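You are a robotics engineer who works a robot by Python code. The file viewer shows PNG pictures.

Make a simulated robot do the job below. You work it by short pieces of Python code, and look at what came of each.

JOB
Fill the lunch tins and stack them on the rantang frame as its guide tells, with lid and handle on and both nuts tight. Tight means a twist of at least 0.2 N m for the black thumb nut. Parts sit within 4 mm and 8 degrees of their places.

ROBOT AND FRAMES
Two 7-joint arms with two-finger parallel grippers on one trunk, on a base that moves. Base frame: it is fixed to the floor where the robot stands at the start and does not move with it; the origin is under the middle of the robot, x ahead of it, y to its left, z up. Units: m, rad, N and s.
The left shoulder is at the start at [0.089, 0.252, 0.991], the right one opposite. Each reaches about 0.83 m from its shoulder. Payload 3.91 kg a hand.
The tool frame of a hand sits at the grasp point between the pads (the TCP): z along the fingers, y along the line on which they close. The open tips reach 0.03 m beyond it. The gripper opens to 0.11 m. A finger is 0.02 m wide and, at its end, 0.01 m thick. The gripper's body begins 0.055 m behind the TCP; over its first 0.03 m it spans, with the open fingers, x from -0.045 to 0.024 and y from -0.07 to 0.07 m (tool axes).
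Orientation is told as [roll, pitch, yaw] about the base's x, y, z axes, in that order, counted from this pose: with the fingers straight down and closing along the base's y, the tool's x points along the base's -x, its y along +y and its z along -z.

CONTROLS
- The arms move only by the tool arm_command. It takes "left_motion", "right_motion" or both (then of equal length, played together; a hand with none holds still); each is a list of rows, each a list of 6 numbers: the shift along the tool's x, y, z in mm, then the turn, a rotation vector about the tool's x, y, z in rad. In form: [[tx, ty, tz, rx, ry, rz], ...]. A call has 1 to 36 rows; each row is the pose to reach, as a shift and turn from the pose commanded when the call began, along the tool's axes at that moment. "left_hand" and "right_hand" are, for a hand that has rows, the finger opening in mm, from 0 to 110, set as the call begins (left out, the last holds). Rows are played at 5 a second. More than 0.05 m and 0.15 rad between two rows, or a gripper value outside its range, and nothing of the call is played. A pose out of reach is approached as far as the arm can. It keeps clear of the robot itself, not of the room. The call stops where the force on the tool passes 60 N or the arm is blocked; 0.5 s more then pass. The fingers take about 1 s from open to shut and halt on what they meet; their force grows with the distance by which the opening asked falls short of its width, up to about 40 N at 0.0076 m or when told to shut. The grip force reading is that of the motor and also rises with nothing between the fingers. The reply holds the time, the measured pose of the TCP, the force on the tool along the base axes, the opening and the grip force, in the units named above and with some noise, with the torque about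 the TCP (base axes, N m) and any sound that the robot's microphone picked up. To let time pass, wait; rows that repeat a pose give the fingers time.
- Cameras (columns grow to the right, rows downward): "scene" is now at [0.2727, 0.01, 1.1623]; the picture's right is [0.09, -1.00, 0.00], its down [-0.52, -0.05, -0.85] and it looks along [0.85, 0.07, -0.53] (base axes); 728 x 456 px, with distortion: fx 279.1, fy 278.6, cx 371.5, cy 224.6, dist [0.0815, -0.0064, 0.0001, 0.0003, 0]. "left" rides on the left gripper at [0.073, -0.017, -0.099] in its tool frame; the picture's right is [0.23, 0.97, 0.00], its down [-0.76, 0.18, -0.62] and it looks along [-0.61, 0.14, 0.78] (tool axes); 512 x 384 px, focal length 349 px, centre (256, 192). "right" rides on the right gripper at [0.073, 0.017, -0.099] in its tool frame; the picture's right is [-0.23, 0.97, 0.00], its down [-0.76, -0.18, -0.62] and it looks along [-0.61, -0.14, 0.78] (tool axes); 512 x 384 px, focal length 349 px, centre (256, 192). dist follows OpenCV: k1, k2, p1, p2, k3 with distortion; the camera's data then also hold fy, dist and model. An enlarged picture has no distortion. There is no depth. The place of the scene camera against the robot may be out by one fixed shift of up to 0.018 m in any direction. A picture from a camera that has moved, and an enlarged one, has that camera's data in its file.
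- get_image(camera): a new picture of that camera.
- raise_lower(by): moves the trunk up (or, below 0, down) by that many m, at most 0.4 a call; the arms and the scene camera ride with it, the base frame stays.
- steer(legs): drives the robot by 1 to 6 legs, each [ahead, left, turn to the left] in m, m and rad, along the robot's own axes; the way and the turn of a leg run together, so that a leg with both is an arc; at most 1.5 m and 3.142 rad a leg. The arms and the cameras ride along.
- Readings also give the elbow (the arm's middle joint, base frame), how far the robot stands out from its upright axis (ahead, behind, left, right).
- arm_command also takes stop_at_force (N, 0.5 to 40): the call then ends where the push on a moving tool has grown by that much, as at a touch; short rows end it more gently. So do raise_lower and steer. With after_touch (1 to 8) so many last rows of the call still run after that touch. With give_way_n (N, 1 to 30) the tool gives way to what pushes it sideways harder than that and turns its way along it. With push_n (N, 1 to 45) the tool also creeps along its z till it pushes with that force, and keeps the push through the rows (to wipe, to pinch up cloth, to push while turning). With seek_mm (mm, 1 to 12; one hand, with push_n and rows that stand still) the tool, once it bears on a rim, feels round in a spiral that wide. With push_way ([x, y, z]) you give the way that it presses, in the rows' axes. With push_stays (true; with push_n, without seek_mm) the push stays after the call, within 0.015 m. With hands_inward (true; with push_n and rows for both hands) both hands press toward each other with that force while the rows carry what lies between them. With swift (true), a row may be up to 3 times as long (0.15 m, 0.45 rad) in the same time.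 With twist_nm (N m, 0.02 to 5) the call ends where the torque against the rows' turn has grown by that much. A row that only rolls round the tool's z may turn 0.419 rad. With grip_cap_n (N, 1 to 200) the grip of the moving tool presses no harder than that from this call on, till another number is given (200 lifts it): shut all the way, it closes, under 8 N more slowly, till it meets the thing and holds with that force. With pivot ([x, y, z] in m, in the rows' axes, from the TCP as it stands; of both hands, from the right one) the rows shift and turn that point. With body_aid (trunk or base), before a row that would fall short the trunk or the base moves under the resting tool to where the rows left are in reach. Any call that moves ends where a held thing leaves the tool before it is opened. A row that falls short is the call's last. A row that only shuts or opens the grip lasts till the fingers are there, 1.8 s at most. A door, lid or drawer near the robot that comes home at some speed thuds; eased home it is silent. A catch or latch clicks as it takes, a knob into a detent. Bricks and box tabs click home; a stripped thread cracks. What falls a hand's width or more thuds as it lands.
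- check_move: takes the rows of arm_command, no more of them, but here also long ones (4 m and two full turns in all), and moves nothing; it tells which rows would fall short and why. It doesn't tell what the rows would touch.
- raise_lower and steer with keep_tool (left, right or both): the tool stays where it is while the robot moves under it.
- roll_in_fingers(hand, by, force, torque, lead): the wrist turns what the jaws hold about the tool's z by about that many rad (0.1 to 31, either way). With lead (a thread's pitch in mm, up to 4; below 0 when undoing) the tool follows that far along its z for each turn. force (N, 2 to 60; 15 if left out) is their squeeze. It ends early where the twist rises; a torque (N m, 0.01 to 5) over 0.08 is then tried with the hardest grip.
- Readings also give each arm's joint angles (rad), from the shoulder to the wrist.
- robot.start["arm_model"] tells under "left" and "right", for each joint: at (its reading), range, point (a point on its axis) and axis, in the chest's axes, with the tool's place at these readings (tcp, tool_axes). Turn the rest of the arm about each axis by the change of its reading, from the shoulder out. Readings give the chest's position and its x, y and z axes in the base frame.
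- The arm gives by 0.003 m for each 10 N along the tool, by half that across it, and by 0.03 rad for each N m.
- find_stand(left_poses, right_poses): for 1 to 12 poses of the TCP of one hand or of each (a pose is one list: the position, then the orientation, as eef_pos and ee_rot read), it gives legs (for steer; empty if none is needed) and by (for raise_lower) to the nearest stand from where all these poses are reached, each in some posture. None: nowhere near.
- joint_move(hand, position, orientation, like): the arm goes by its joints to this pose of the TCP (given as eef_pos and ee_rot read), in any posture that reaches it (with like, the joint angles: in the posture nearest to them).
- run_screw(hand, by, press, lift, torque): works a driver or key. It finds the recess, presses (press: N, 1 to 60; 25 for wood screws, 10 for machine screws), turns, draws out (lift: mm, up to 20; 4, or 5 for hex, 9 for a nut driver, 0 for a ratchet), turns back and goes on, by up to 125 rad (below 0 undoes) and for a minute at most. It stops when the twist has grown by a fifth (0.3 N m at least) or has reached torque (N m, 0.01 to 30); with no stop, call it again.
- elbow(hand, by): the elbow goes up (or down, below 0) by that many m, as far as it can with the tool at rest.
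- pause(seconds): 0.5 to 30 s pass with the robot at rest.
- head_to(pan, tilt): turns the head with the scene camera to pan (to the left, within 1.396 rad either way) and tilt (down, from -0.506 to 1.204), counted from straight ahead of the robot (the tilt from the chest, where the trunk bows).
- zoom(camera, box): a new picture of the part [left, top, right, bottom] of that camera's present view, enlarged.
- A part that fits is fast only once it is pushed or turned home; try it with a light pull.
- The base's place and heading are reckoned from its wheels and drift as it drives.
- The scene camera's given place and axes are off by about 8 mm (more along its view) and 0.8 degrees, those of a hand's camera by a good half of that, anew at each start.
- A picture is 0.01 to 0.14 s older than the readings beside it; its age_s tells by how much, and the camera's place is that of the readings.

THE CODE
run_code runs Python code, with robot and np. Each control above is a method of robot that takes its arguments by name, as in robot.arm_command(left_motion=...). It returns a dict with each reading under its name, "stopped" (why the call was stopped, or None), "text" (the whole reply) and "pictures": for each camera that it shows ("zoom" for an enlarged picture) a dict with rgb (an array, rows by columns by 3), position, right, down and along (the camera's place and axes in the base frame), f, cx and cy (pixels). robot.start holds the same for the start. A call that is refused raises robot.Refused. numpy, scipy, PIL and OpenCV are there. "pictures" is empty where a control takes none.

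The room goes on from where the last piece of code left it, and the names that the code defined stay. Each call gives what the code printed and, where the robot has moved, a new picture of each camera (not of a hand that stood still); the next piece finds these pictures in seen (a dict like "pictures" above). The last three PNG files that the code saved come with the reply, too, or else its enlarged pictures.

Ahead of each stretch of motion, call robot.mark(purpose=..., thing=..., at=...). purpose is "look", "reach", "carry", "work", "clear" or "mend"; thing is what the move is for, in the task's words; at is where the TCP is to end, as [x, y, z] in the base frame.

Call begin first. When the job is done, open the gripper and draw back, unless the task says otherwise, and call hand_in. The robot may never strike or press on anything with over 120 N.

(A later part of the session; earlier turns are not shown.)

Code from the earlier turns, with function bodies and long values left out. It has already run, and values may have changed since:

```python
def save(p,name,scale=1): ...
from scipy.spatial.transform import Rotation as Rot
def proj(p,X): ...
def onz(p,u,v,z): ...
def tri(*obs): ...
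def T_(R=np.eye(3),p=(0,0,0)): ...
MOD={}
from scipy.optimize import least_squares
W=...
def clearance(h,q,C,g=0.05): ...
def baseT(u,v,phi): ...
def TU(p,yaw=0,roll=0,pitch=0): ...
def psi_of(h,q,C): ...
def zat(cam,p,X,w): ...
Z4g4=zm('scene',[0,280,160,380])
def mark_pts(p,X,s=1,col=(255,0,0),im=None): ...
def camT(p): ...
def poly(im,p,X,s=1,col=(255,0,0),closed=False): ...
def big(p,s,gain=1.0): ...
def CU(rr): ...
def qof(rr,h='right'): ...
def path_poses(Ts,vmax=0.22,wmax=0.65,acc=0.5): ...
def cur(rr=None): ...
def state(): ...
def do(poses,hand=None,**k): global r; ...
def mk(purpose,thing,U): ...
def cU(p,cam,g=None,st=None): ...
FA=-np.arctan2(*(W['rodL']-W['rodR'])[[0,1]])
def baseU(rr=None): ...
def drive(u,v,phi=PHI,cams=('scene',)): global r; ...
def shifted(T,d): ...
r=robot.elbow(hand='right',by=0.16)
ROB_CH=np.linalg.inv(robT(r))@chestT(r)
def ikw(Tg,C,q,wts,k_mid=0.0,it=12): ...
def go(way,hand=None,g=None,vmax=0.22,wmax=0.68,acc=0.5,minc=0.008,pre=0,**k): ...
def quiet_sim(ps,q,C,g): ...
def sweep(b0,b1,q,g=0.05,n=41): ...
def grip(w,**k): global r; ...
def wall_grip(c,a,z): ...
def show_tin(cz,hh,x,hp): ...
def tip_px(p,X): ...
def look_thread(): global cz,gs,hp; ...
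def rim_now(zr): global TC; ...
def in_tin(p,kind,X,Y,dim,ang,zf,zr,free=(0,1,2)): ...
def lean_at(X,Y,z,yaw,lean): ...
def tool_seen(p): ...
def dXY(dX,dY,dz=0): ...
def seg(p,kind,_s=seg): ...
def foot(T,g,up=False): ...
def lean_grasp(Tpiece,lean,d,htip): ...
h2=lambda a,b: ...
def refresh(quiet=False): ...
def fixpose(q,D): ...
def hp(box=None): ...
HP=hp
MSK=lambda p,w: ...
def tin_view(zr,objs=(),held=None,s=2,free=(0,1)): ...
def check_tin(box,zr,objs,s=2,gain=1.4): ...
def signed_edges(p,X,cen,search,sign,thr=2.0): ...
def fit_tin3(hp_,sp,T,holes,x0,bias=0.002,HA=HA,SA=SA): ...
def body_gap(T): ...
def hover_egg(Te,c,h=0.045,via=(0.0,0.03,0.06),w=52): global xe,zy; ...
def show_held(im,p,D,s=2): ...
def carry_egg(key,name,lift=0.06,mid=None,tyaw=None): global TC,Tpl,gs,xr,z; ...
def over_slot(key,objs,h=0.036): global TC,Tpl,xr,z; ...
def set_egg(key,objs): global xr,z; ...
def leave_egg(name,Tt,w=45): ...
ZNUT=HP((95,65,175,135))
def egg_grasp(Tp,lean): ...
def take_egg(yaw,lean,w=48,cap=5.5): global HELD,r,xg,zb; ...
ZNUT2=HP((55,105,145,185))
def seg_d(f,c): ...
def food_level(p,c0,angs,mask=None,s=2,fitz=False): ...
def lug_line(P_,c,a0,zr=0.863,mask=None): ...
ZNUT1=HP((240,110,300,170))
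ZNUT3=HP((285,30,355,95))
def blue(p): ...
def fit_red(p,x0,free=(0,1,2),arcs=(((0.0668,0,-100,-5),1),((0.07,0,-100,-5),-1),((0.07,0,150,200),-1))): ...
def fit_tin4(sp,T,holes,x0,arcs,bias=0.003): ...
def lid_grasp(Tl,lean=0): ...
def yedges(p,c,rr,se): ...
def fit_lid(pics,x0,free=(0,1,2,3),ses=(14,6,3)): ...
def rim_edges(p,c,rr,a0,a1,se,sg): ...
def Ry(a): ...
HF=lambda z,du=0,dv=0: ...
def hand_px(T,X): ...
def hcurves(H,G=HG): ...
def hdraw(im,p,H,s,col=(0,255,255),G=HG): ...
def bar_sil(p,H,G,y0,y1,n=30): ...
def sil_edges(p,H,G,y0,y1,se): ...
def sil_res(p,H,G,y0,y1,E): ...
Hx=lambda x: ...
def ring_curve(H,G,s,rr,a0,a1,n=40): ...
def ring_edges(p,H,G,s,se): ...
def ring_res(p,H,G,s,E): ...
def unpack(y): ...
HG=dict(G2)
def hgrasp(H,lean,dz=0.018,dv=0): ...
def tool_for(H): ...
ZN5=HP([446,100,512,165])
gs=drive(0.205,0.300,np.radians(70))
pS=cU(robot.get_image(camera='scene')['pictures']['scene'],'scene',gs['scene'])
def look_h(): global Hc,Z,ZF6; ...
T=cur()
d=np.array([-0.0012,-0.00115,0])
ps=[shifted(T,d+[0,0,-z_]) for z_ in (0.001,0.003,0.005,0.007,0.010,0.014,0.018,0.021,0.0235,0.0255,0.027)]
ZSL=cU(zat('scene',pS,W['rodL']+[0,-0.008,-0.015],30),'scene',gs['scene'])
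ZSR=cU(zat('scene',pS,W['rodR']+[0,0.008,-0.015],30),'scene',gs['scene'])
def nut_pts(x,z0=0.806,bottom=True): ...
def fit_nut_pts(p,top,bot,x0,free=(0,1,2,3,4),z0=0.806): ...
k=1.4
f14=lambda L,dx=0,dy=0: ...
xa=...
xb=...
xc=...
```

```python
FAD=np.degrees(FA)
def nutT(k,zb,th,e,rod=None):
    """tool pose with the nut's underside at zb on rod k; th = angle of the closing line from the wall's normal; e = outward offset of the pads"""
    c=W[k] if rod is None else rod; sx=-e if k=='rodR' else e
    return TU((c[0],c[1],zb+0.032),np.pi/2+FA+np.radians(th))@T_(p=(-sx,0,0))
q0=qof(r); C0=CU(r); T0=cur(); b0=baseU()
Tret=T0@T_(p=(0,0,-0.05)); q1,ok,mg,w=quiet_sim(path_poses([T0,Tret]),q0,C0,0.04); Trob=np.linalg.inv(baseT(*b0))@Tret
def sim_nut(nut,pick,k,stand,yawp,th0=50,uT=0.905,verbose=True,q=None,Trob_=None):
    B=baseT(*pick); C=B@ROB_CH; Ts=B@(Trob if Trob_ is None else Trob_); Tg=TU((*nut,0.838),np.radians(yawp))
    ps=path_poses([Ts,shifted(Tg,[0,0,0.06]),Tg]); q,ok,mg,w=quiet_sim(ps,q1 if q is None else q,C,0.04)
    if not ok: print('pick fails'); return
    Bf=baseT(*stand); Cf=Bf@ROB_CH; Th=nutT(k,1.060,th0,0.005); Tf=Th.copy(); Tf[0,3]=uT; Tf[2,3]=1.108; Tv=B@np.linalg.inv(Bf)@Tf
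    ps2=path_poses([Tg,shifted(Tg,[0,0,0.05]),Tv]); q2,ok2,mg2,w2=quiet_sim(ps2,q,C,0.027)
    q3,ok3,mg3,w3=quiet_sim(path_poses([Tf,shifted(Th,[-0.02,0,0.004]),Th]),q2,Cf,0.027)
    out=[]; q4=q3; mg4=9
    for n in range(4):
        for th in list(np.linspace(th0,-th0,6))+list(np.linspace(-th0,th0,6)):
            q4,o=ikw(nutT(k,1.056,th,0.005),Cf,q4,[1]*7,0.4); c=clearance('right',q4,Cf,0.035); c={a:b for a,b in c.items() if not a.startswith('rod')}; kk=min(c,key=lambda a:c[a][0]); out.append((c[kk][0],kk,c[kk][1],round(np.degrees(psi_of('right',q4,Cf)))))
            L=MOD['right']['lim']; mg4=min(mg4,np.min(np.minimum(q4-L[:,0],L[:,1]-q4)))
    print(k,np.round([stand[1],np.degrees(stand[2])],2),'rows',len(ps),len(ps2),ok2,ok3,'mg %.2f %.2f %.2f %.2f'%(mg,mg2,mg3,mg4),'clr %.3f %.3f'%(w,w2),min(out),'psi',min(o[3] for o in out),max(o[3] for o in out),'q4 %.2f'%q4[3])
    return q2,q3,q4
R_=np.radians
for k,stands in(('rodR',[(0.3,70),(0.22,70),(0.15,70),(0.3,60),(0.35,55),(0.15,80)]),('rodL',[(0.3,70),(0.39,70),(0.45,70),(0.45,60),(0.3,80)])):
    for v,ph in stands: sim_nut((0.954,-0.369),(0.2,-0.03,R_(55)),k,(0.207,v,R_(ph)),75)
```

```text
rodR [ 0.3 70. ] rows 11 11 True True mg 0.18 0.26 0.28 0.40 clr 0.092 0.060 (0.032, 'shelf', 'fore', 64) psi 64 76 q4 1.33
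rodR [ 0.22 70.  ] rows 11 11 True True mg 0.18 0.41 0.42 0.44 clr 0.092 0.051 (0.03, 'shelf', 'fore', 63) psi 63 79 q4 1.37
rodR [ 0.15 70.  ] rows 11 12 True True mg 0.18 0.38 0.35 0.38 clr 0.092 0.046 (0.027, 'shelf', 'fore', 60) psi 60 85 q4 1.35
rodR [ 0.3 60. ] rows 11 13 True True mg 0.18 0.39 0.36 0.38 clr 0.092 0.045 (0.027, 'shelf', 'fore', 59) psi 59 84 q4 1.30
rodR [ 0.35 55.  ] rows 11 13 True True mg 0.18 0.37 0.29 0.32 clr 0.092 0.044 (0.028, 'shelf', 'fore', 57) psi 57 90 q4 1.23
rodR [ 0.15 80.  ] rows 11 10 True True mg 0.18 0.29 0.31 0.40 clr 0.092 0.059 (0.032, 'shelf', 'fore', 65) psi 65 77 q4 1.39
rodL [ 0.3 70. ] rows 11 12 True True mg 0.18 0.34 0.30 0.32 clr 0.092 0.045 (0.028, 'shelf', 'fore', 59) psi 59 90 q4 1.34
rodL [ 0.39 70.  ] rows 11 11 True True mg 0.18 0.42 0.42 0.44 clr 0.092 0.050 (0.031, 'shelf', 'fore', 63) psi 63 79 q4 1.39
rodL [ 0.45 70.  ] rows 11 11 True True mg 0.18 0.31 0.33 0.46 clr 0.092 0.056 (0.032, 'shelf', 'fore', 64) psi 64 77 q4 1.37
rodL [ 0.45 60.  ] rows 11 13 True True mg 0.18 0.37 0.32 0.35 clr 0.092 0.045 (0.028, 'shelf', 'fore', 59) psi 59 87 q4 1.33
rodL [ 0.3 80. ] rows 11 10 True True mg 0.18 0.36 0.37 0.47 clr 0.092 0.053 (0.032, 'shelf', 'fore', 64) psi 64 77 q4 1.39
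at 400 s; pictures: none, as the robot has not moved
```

```python
T0=cur(); Tret=T0@T_(p=(0,0,-0.045))
mk('clear','handle',Tret)
go([Tret],hand=42,pre=2,vmax=0.12)
Z=cU(zat('scene',pS,(0.985,0.265,1.06),90),'scene',gs['scene']); ZH_done=Z
Hc=HF(1.0362,0,-0.0006); im=hdraw(big(Z,2,1.5),Z,Hc,2,G=HG); save(im,'a.png')
PH7=HP(); save(hdraw(big(PH7,2,1.2),PH7,Hc,2,G=HG),'b.png')
for st in [(0.2,-0.03,R_(55)),(0.2,0.0,R_(50)),(0.2,0.05,R_(45)),(0.2,-0.1,R_(60))]:
    sweep(baseU(),st,qof(r),0.042); q1=qof(r); Trob=np.linalg.inv(baseT(*baseU()))@cur()
    sim_nut((0.954,-0.369),st,'rodR',(0.207,0.26,R_(70)),87)
```

```text
plan 5 rows, worst ('rodR', 0.074, 'hand') psi 66 
t 402.2 stopped None | tcp [0.8583, 0.4748, 1.1463] [-0.791, -0.002, 1.761] F [0.1, 0.3, -0.3] Tq [0.01, 0.01, -0.04] grip 0.0417 0.0 q [1.117, 2.407, -1.038, 2.14, 1.176, -0.97, -0.093] base [0.1299, 0.34, 1.446]
   > right joints allow a turn about the tool's z of: [3.316, -2.967]
  U tcp [0.941  0.264  1.1463] rpy [-0.791 -0.002  1.543] psi 60 clear ('guide', 0.086, 'hand')
 sweep worst ('rodR', 0.053, 'hand') [0.944 0.176 1.143] max base u 0.211 tool end [ 0.906 -0.249  1.143]
rodR [ 0.26 70.  ] rows 12 10 True True mg 0.17 0.32 0.34 0.44 clr 0.095 0.055 (0.031, 'shelf', 'fore', 64) psi 64 76 q4 1.36
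 sweep worst ('rodR', 0.053, 'hand') [0.944 0.183 1.143] max base u 0.213 tool end [ 0.884 -0.279  1.143]
rodR [ 0.26 70.  ] rows 12 10 True True mg 0.17 0.32 0.34 0.44 clr 0.098 0.068 (0.031, 'shelf', 'fore', 64) psi 64 76 q4 1.36
 sweep worst ('rodR', 0.053, 'hand') [0.943 0.181 1.143] max base u 0.214 tool end [ 0.857 -0.288  1.143]
rodR [ 0.26 70.  ] rows 12 10 True True mg 0.17 0.31 0.33 0.44 clr 0.104 0.084 (0.031, 'shelf', 'fore', 64) psi 64 76 q4 1.36
 sweep worst ('rodR', 0.053, 'hand') [0.943 0.175 1.143] max base u 0.209 tool end [ 0.922 -0.256  1.143]
rodR [ 0.26 70.  ] rows 11 10 True True mg 0.17 0.32 0.34 0.44 clr 0.091 0.048 (0.031, 'shelf', 'fore', 64) psi 64 76 q4 1.36
at 402 s; pictures: scene, right, a.png, b.png
```

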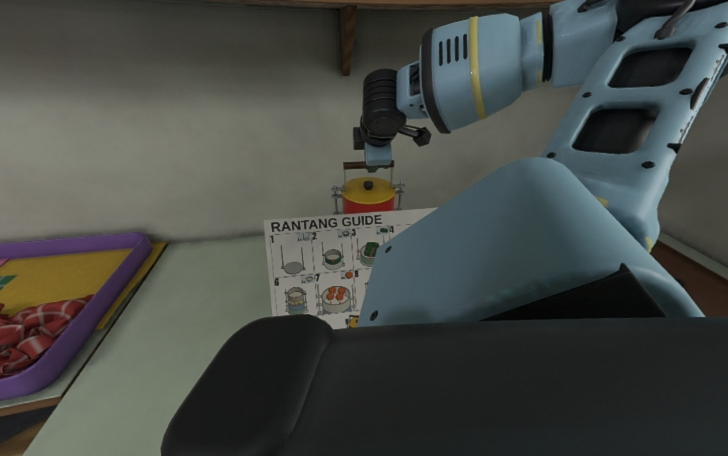

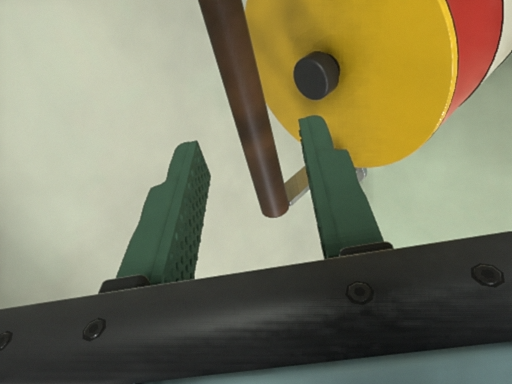

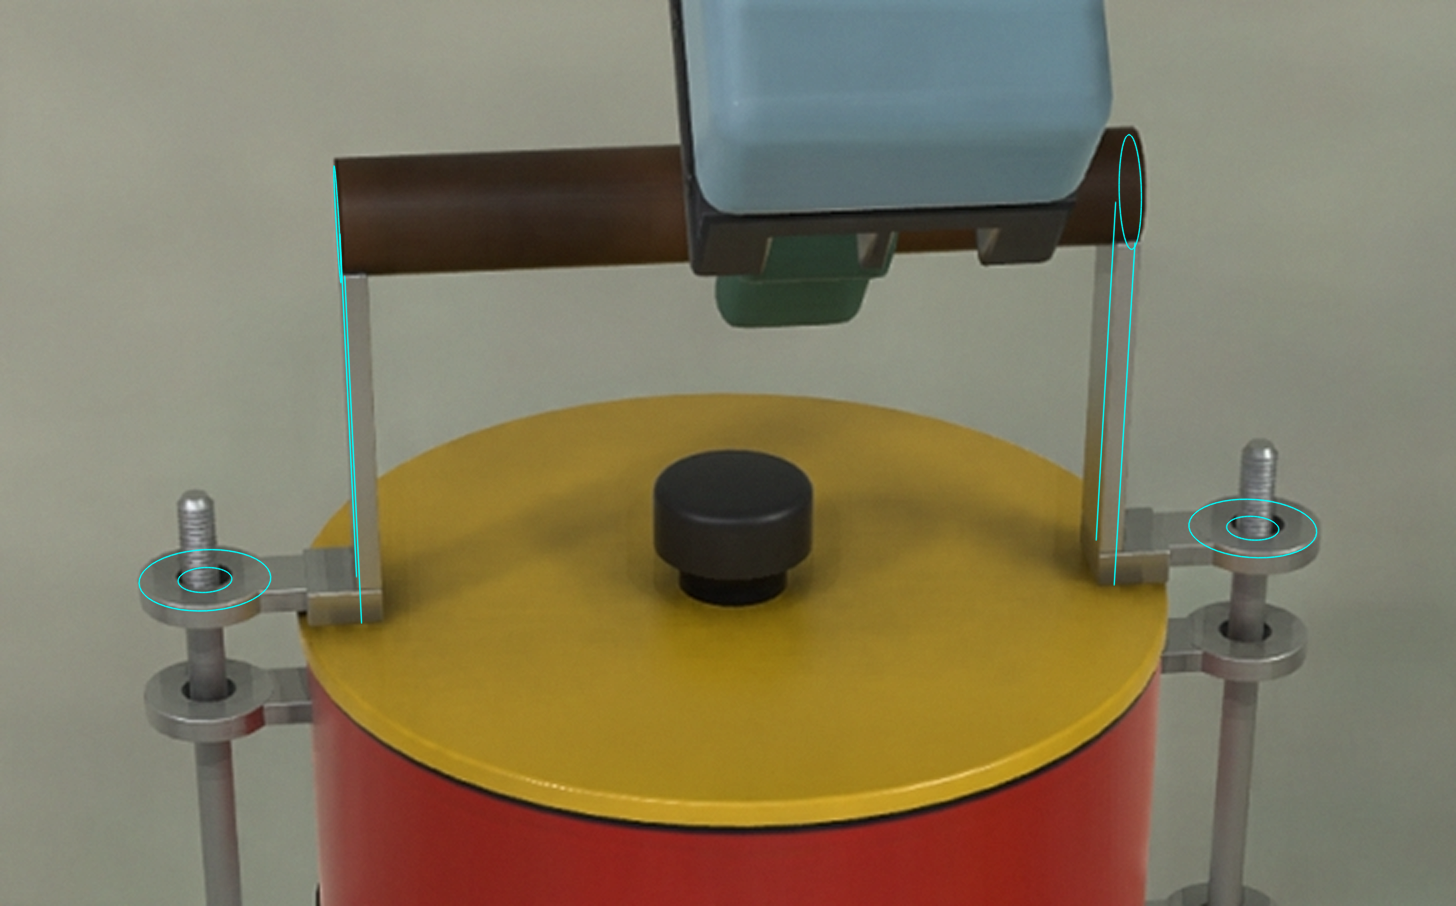

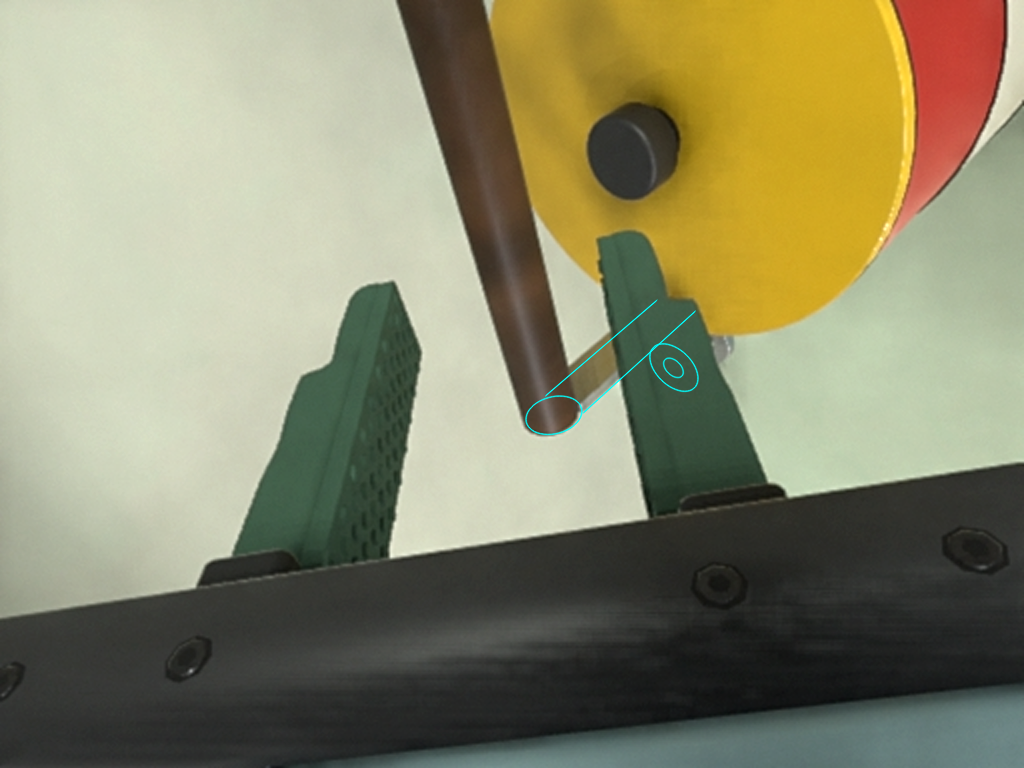

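```python
mk('reach','black thumb nut',(0.954,-0.369,0.838))
gs=drive(0.2,0.0,R_(50))
pS=cU(robot.get_image(camera='scene')['pictures']['scene'],'scene',gs['scene'])
ZS_=cU(zat('scene',pS,(0.954,-0.369,0.811),40),'scene',gs['scene']); im=big(ZS_,2,2); mark_pts(ZS_,[(0.954,-0.369,0.816)],2,im=im); save(im,'a.png')
```

```text
leg [-0.2532 -0.1443 -0.3555]
t 404.6 stopped None | tcp [0.9165, -0.0793, 1.1457] [-0.79, -0.005, 1.4] F [0.6, 0.1, 0.5] Tq [-0.01, -0.02, 0.01] grip 0.0417 0.1 q [1.117, 2.409, -1.04, 2.138, 1.178, -0.969, -0.096] base [0.1884, 0.0556, 1.087]
scene S142 card matches 60
rms 0.44 n 60 bad []
('st', 37) [  4.4 -11.3  85.9] +- [0.7 0.8 1.1]
  base [0.1967 0.0022 0.8729]
  U tcp [ 0.8796 -0.2843  1.1457] rpy [-0.79  -0.005  1.186] psi 60 clear ('shelf', 0.13, 'wrist')
at 405 s; pictures: scene, right, left, a.png
```

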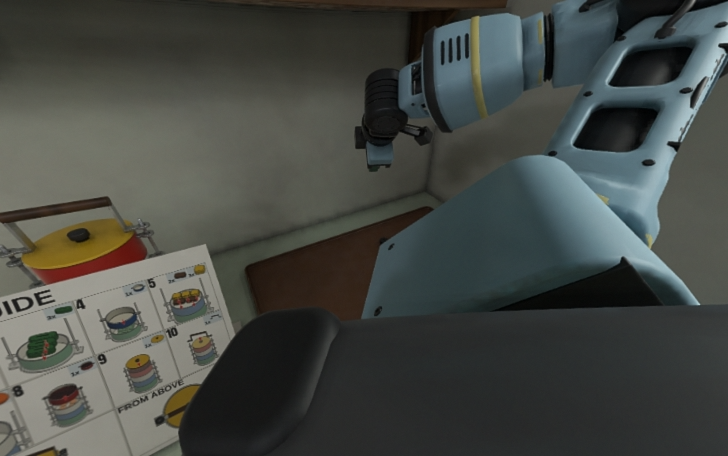

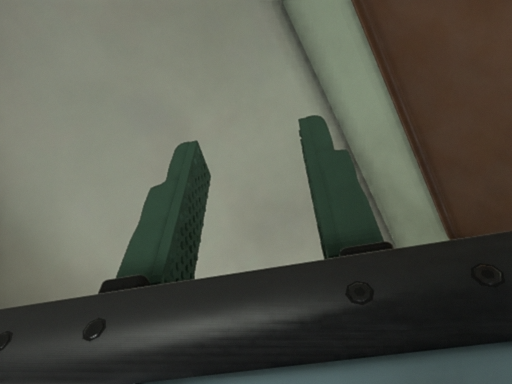

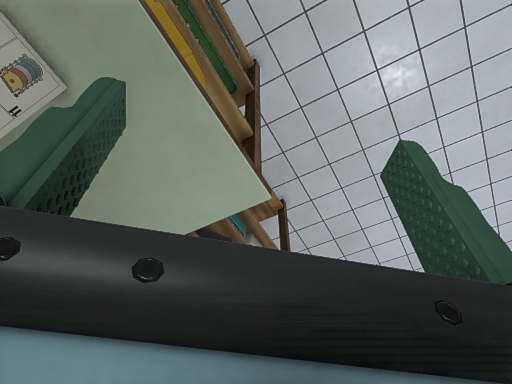

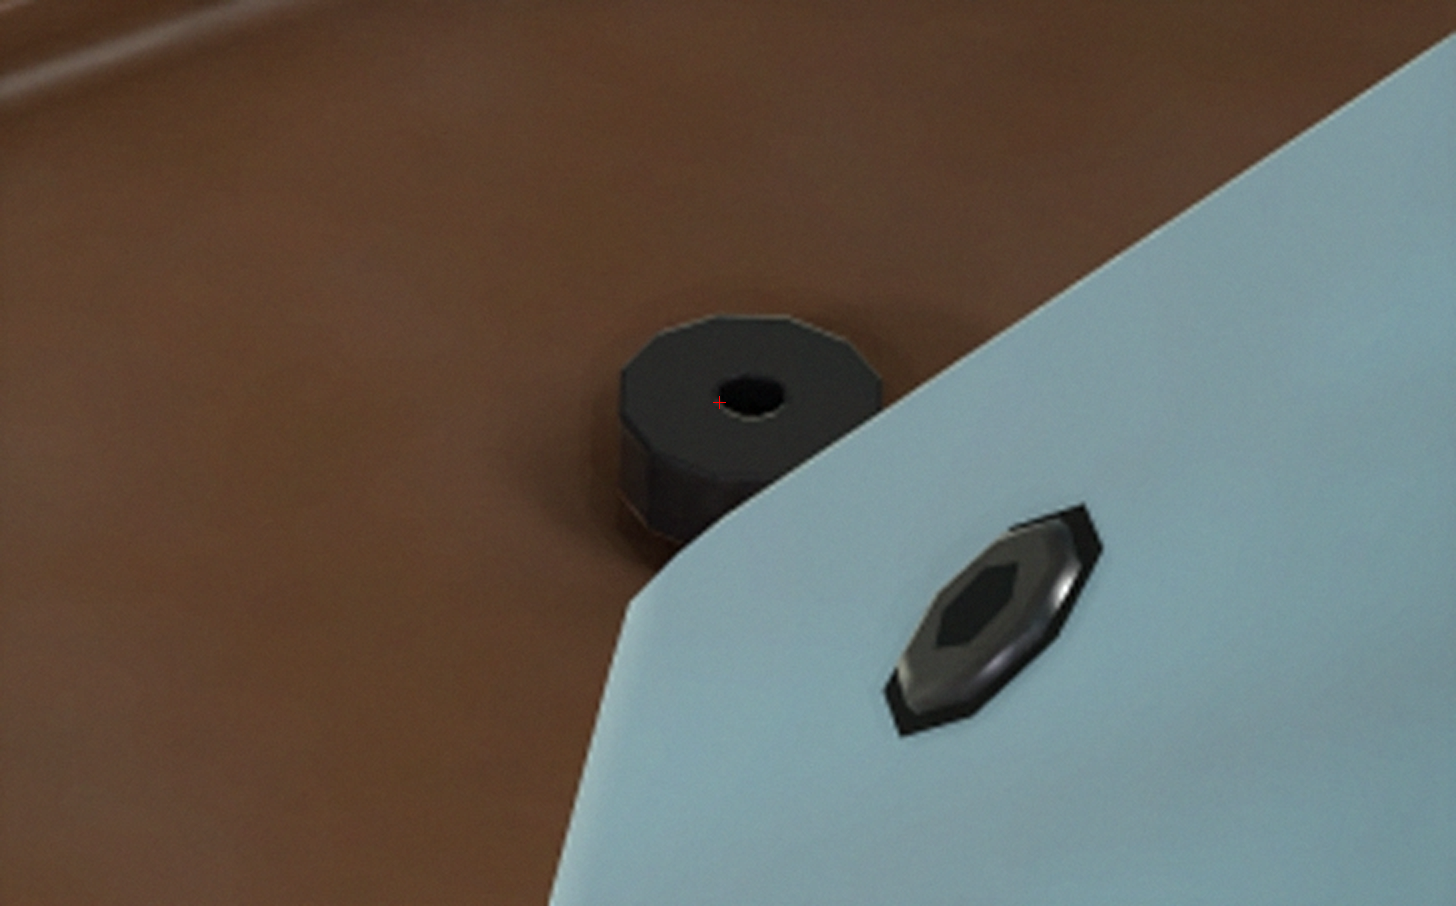

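```python
nA=onz(ZS_,*h2(751,396),0.816); print(nA)
EOFF=0.005
Tg=TU((nA[0],nA[1],0.838),R_(87.2))@T_(p=(EOFF,0,0))
go([shifted(Tg,[-0.004,0.004,0.075]),shifted(Tg,[0,0,0.028])],hand=42)
PN1=HP(); ZN1=HP([*(proj(PN1,nA)-[48,36]),*(proj(PN1,nA)+[48,36])])
x0=np.array([nA[0],nA[1],R_(12.2),0.0137,0.01])
def ndraw(p,x,z0,s=2,gain=2):
    im=big(p,s,gain); P=nut_pts(x,z0); poly(im,p,P[:12],s,(0,255,255),True); poly(im,p,P[12:],s,(255,0,0),True); return im
save(ndraw(ZN1,x0,0.806),'a.png')
```

```text
[ 0.9534 -0.3723  0.816 ]
 plan 11 rows, worst ('shelf', 0.098, 'wrist') psi 49 
t 407.2 stopped None | tcp [1.0086, -0.1535, 0.8664] [0.002, 0.002, 1.734] F [0.2, -0.2, -0.8] Tq [0.01, 0.03, 0.02] grip 0.0417 0.0 q [1.108, 1.639, -1.511, 0.871, 2.149, -1.061, -1.573] base [0.1884, 0.0554, 1.087]
   > right joints allow a turn about the tool's z of: [4.538, -1.396]
  U tcp [ 0.9538 -0.3764  0.8664] rpy [0.002 0.002 1.52 ] psi 49 clear ('wall', 0.137, 'hand')
at 407 s; pictures: scene, right, a.png
```

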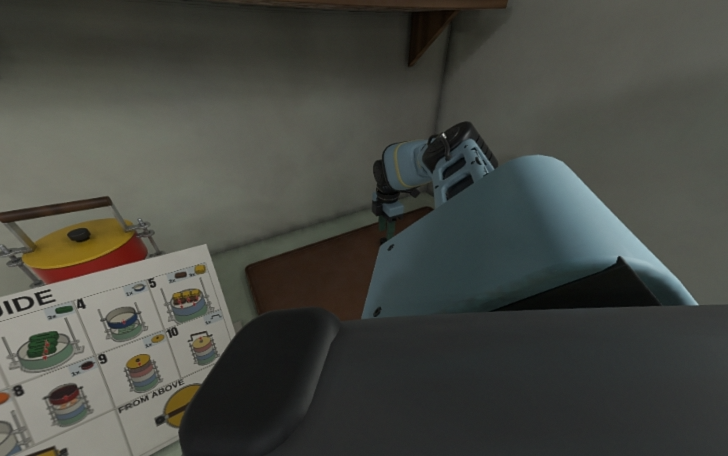

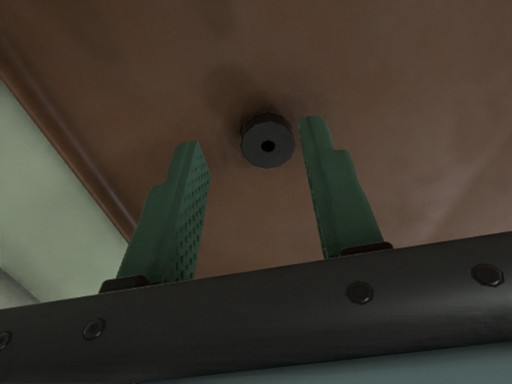

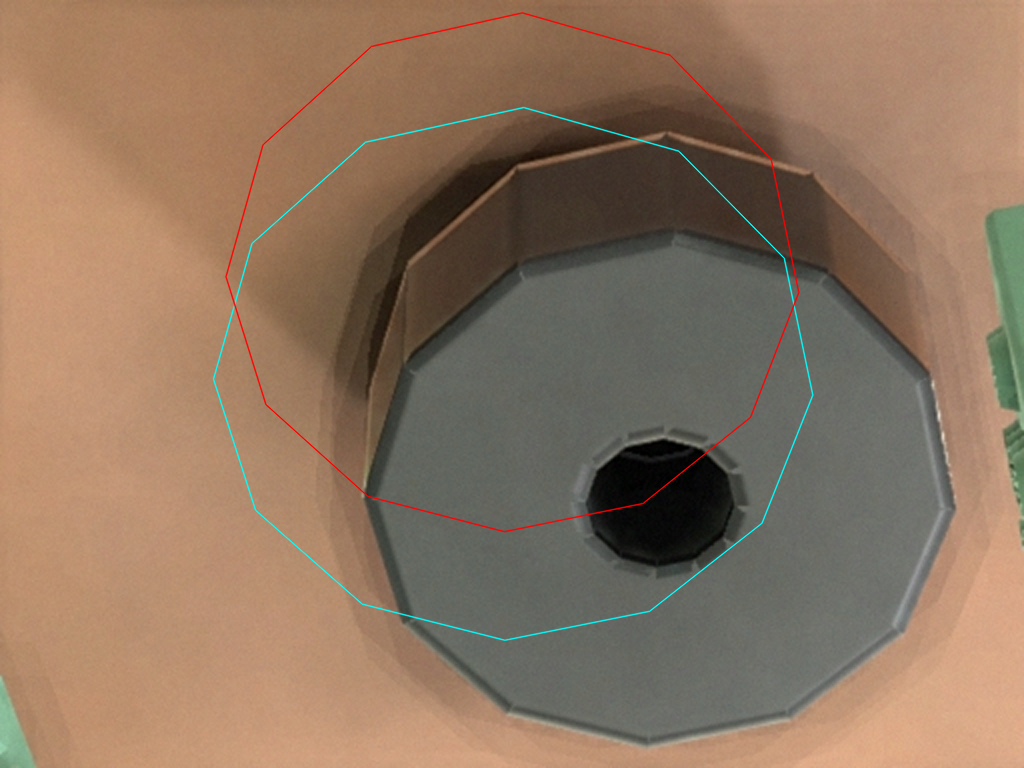

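```python
top=[h2(*t) for t in [(673,229),(830,271),(932,378),(955,509),(905,633),(791,719),(648,745),(506,713),(402,622),(364,494),(407,361),(518,264)]]
bot=[h2(*t) for t in [(667,132),(813,173),(516,168),(407,265)]]
xn=fit_nut_pts(ZN1,top,bot,x0)
save(ndraw(ZN1,xn,0.806),'a.png')
pr=cU(robot.get_image(camera='right')['pictures']['right'],'right'); print('raw cam vs tied',(camT(pr)[:3,3]-camT(PN1)[:3,3]).round(4),Rot.from_matrix(camT(pr)[:3,:3]@camT(PN1)[:3,:3].T).as_rotvec().round(4))
print((np.linalg.inv(cur())@[xn[0],xn[1],0.816,1])[:3])
ZS2=cU(zat('scene',pS,(0.954,-0.369,0.835),60),'scene',gs['scene']); im=big(ZS2,2,2); T=cur()
mark_pts(ZS2,[(xn[0],xn[1],0.816)]+[(T@[sx*0.01,sy*0.021,0.03,1])[:3] for sx in(1,-1) for sy in(1,-1)],2,im=im); save(im,'b.png')
```

```text
[ 0.9485 -0.3645 -1.8751  0.0139  0.0098] angle deg 12.56492413935068 rms px 0.73
raw cam vs tied [ 0.0004 -0.0019  0.001 ] [-0.0001 -0.0026 -0.003 ]
[-0.0117  0.0058  0.0504]
at 407 s; pictures: a.png, b.png
```

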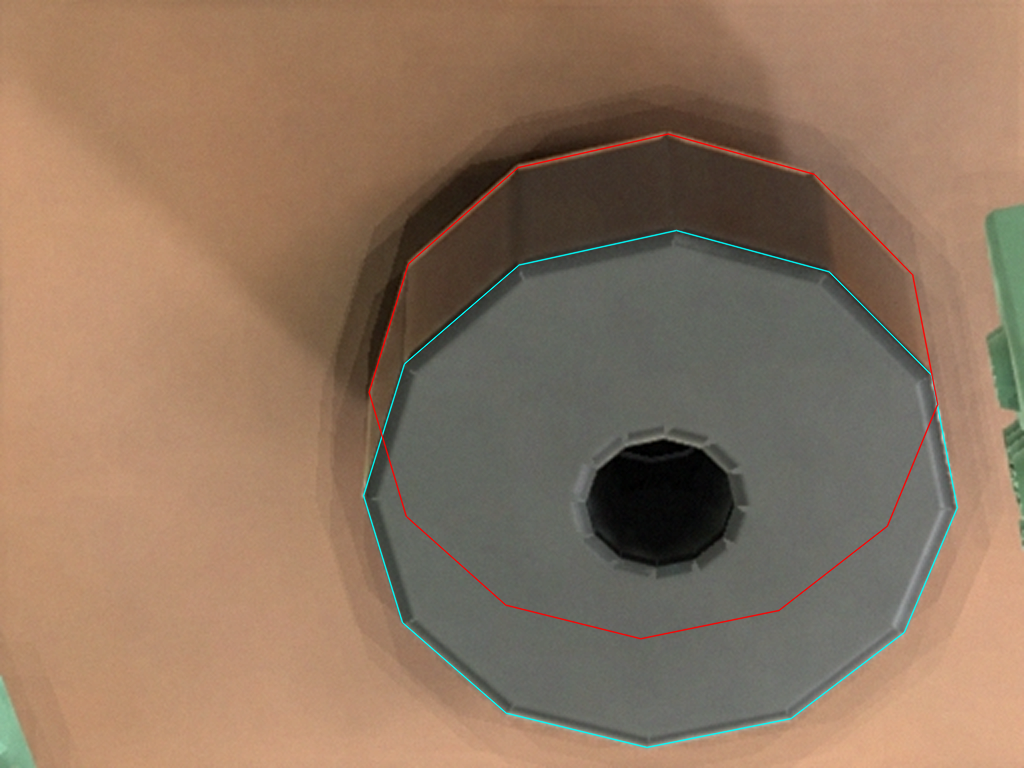

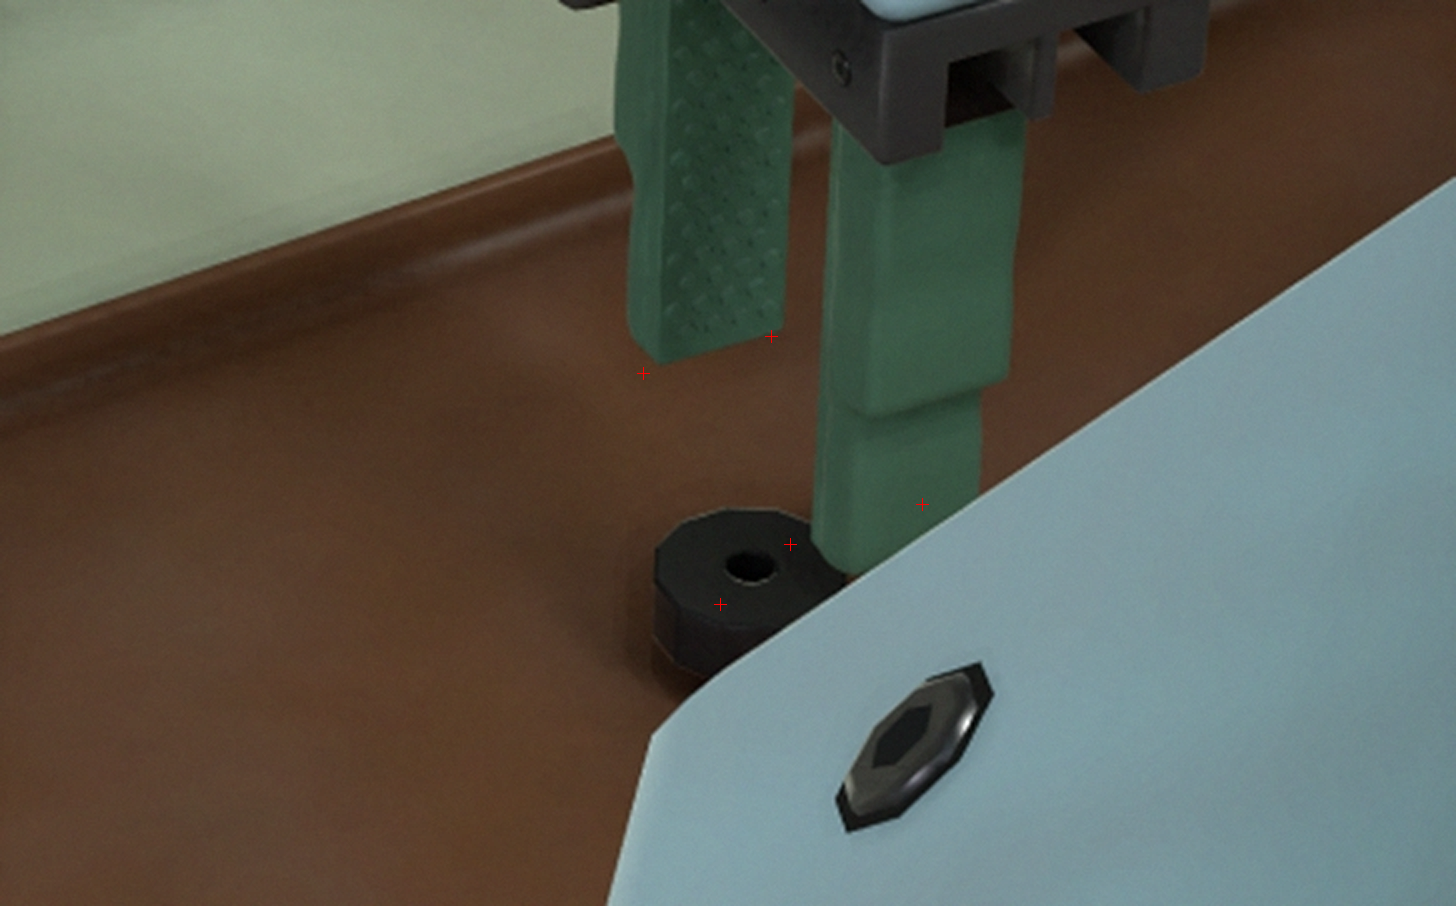

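```python
Rs=np.array([xa[3],xb[3],xc[3],xn[3]]); Ds=np.array([p_['position'][2]-0.816 for p_ in (ZNUT,ZNUT2,ZN5,ZN1)]); print(Rs*1000,Ds)
s=least_squares(lambda y:(Rs*(1-y[0]/Ds)-y[1])*Ds/Rs*1000,[0.004,0.0135],x_scale=0.001); print('delta,R',s.x,s.fun)
# scene against the fingers
T=cur(); fin=[(T@[sx*0.01,sy*0.021,0.03,1])[:3] for sx,sy in((-1,-1),(1,-1),(-1,1))]; obs=np.array([h2(660,365),h2(784,331),h2(812,542)])
d=(obs-proj(ZS2,fin)); print(d); w=np.array(h2(750,567))-d.mean(0)
print(tri((ZS2,*w),(ZN1,*proj(ZN1,(xn[0],xn[1],0.8158)))))
ZS3=cU(zat('scene',pS,(0.954,-0.372,0.812),22),'scene',gs['scene']); save(big(ZS3,2,3),'a.png')
a=np.asarray(Z4g4['rgb']); save(np.hstack([a[130:340,60:320],a[120:330,400:660]]),'b.png',3)
```

```text
[13.7112 13.9782 13.5238 13.9037] [0.1815 0.1374 0.39   0.1508]
delta,R [0.0062 0.0133] [-0.825   0.4063  0.1328  0.2859]
[[ 8.5669 -4.2093]
 [ 6.3524 -2.5092]
 [10.92   -0.8569]]
(array([ 0.9483, -0.3668,  0.8203]), array([0.0005, 0.0005]))
at 407 s; pictures: a.png, b.png
```

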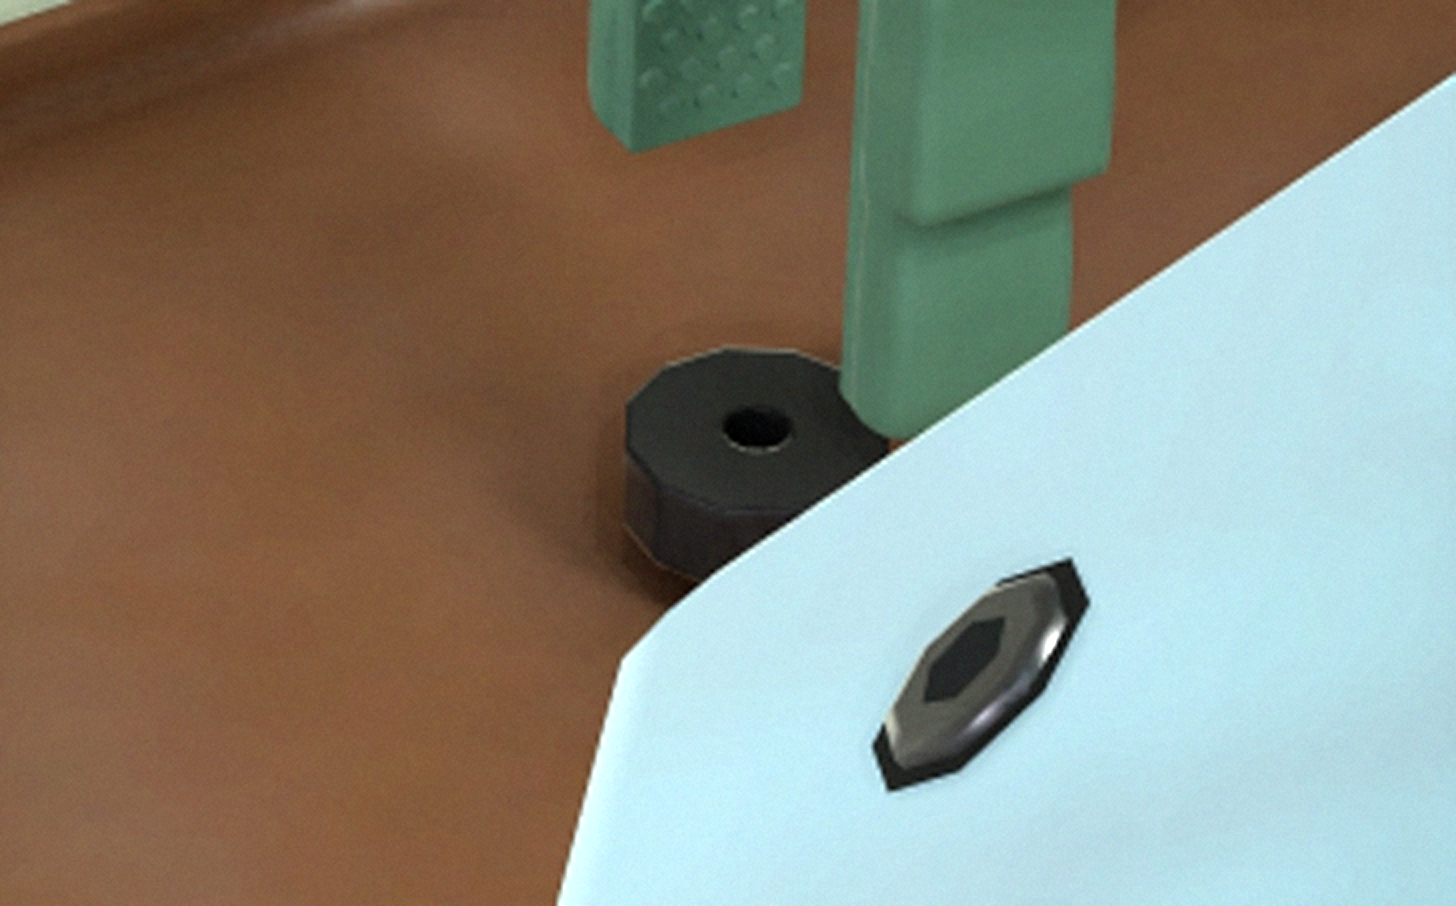

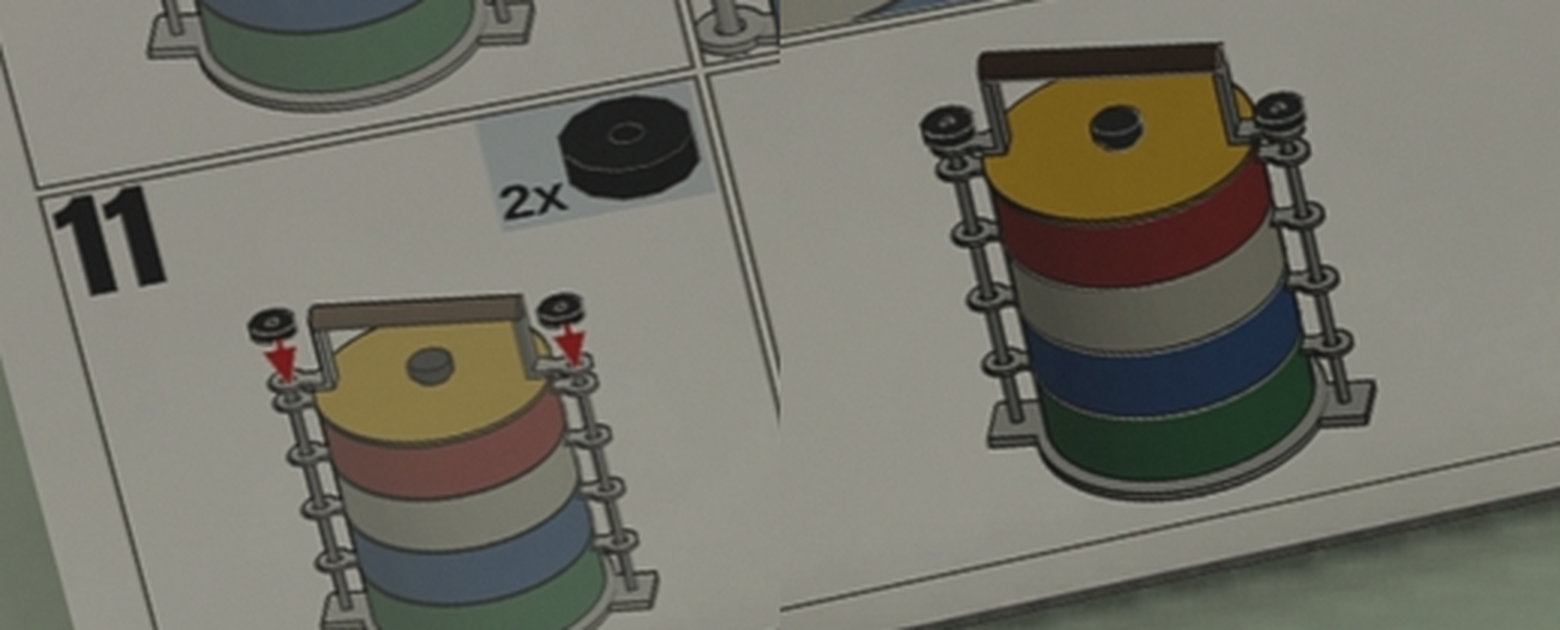

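```python
xn=fit_nut_pts(ZN1,top,bot,xn,z0=0.8113)
yawN=R_(np.degrees(xn[2])%30+75)
Tg=TU((xn[0],xn[1],0.840),yawN)@T_(p=(EOFF,-0.0008,0))
go([shifted(Tg,[0,0,0.014]),Tg],vmax=0.07)
PN2=HP(); c=proj(PN2,(xn[0],xn[1],0.818)); ZN2=HP([*(c-[56,42]),*(c+[56,42])]); save(ndraw(ZN2,xn,0.8113),'a.png')
print((np.linalg.inv(cur())@[xn[0],xn[1],0.8113+xn[4],1])[:3])
```

```text
[ 0.9479 -0.3674 -1.8751  0.0134  0.0095] angle deg 12.564924135809747 rms px 0.73
 plan 3 rows, worst ('wall', 0.141, 'hand') psi 44 
t 408.1 stopped None | tcp [1.0018, -0.1516, 0.8416] [0.0, 0.003, 1.743] F [-0.1, -0.1, -0.5] Tq [0.01, -0.02, -0.01] grip 0.0417 0.1 q [1.073, 1.607, -1.557, 0.871, 2.204, -0.993, -1.59] base [0.1884, 0.0554, 1.087]
   > right joints allow a turn about the tool's z of: [4.538, -1.396]
  U tcp [ 0.9475 -0.3731  0.8416] rpy [0.    0.003 1.529] psi 44 clear ('wall', 0.143, 'hand')
[-0.0057 -0.0001  0.0208]
at 408 s; pictures: scene, right, a.png
```

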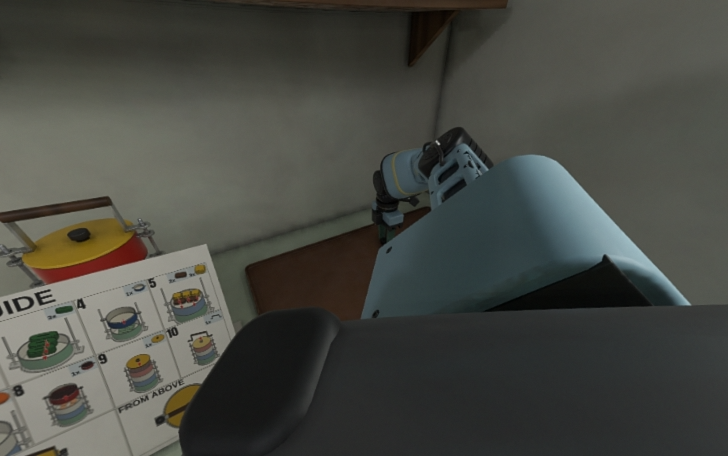

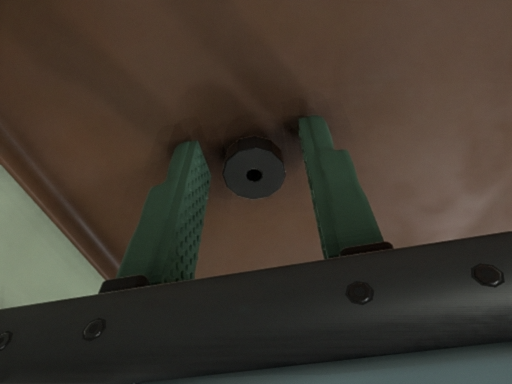

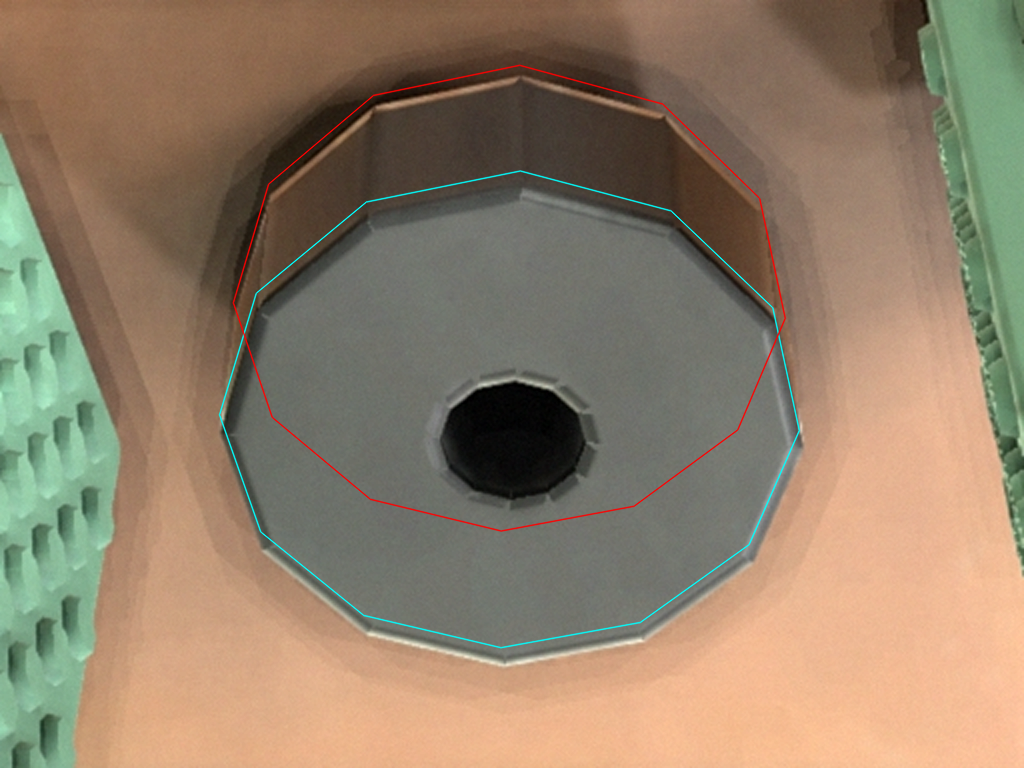

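```python
grip(0,grip_cap_n=25); state()
ZN3=HP([198,125,310,209]); save(ndraw(ZN3,xn,0.8113),'a.png')
```

```text
t 409.3 stopped None | tcp [1.0017, -0.1517, 0.8417] [0.0, 0.003, 1.743] F [0.2, -0.4, 0.1] Tq [-0.03, 0.0, 0.0] grip 0.0252 21.5 q [1.073, 1.609, -1.557, 0.873, 2.203, -0.991, -1.59] base [0.1884, 0.0554, 1.087]
   > right joints allow a turn about the tool's z of: [4.538, -1.396]
  U tcp [ 0.9474 -0.3732  0.8417] rpy [0.    0.003 1.529] psi 44 clear ('wall', 0.143, 'hand')
at 409 s; pictures: scene, right, a.png
```

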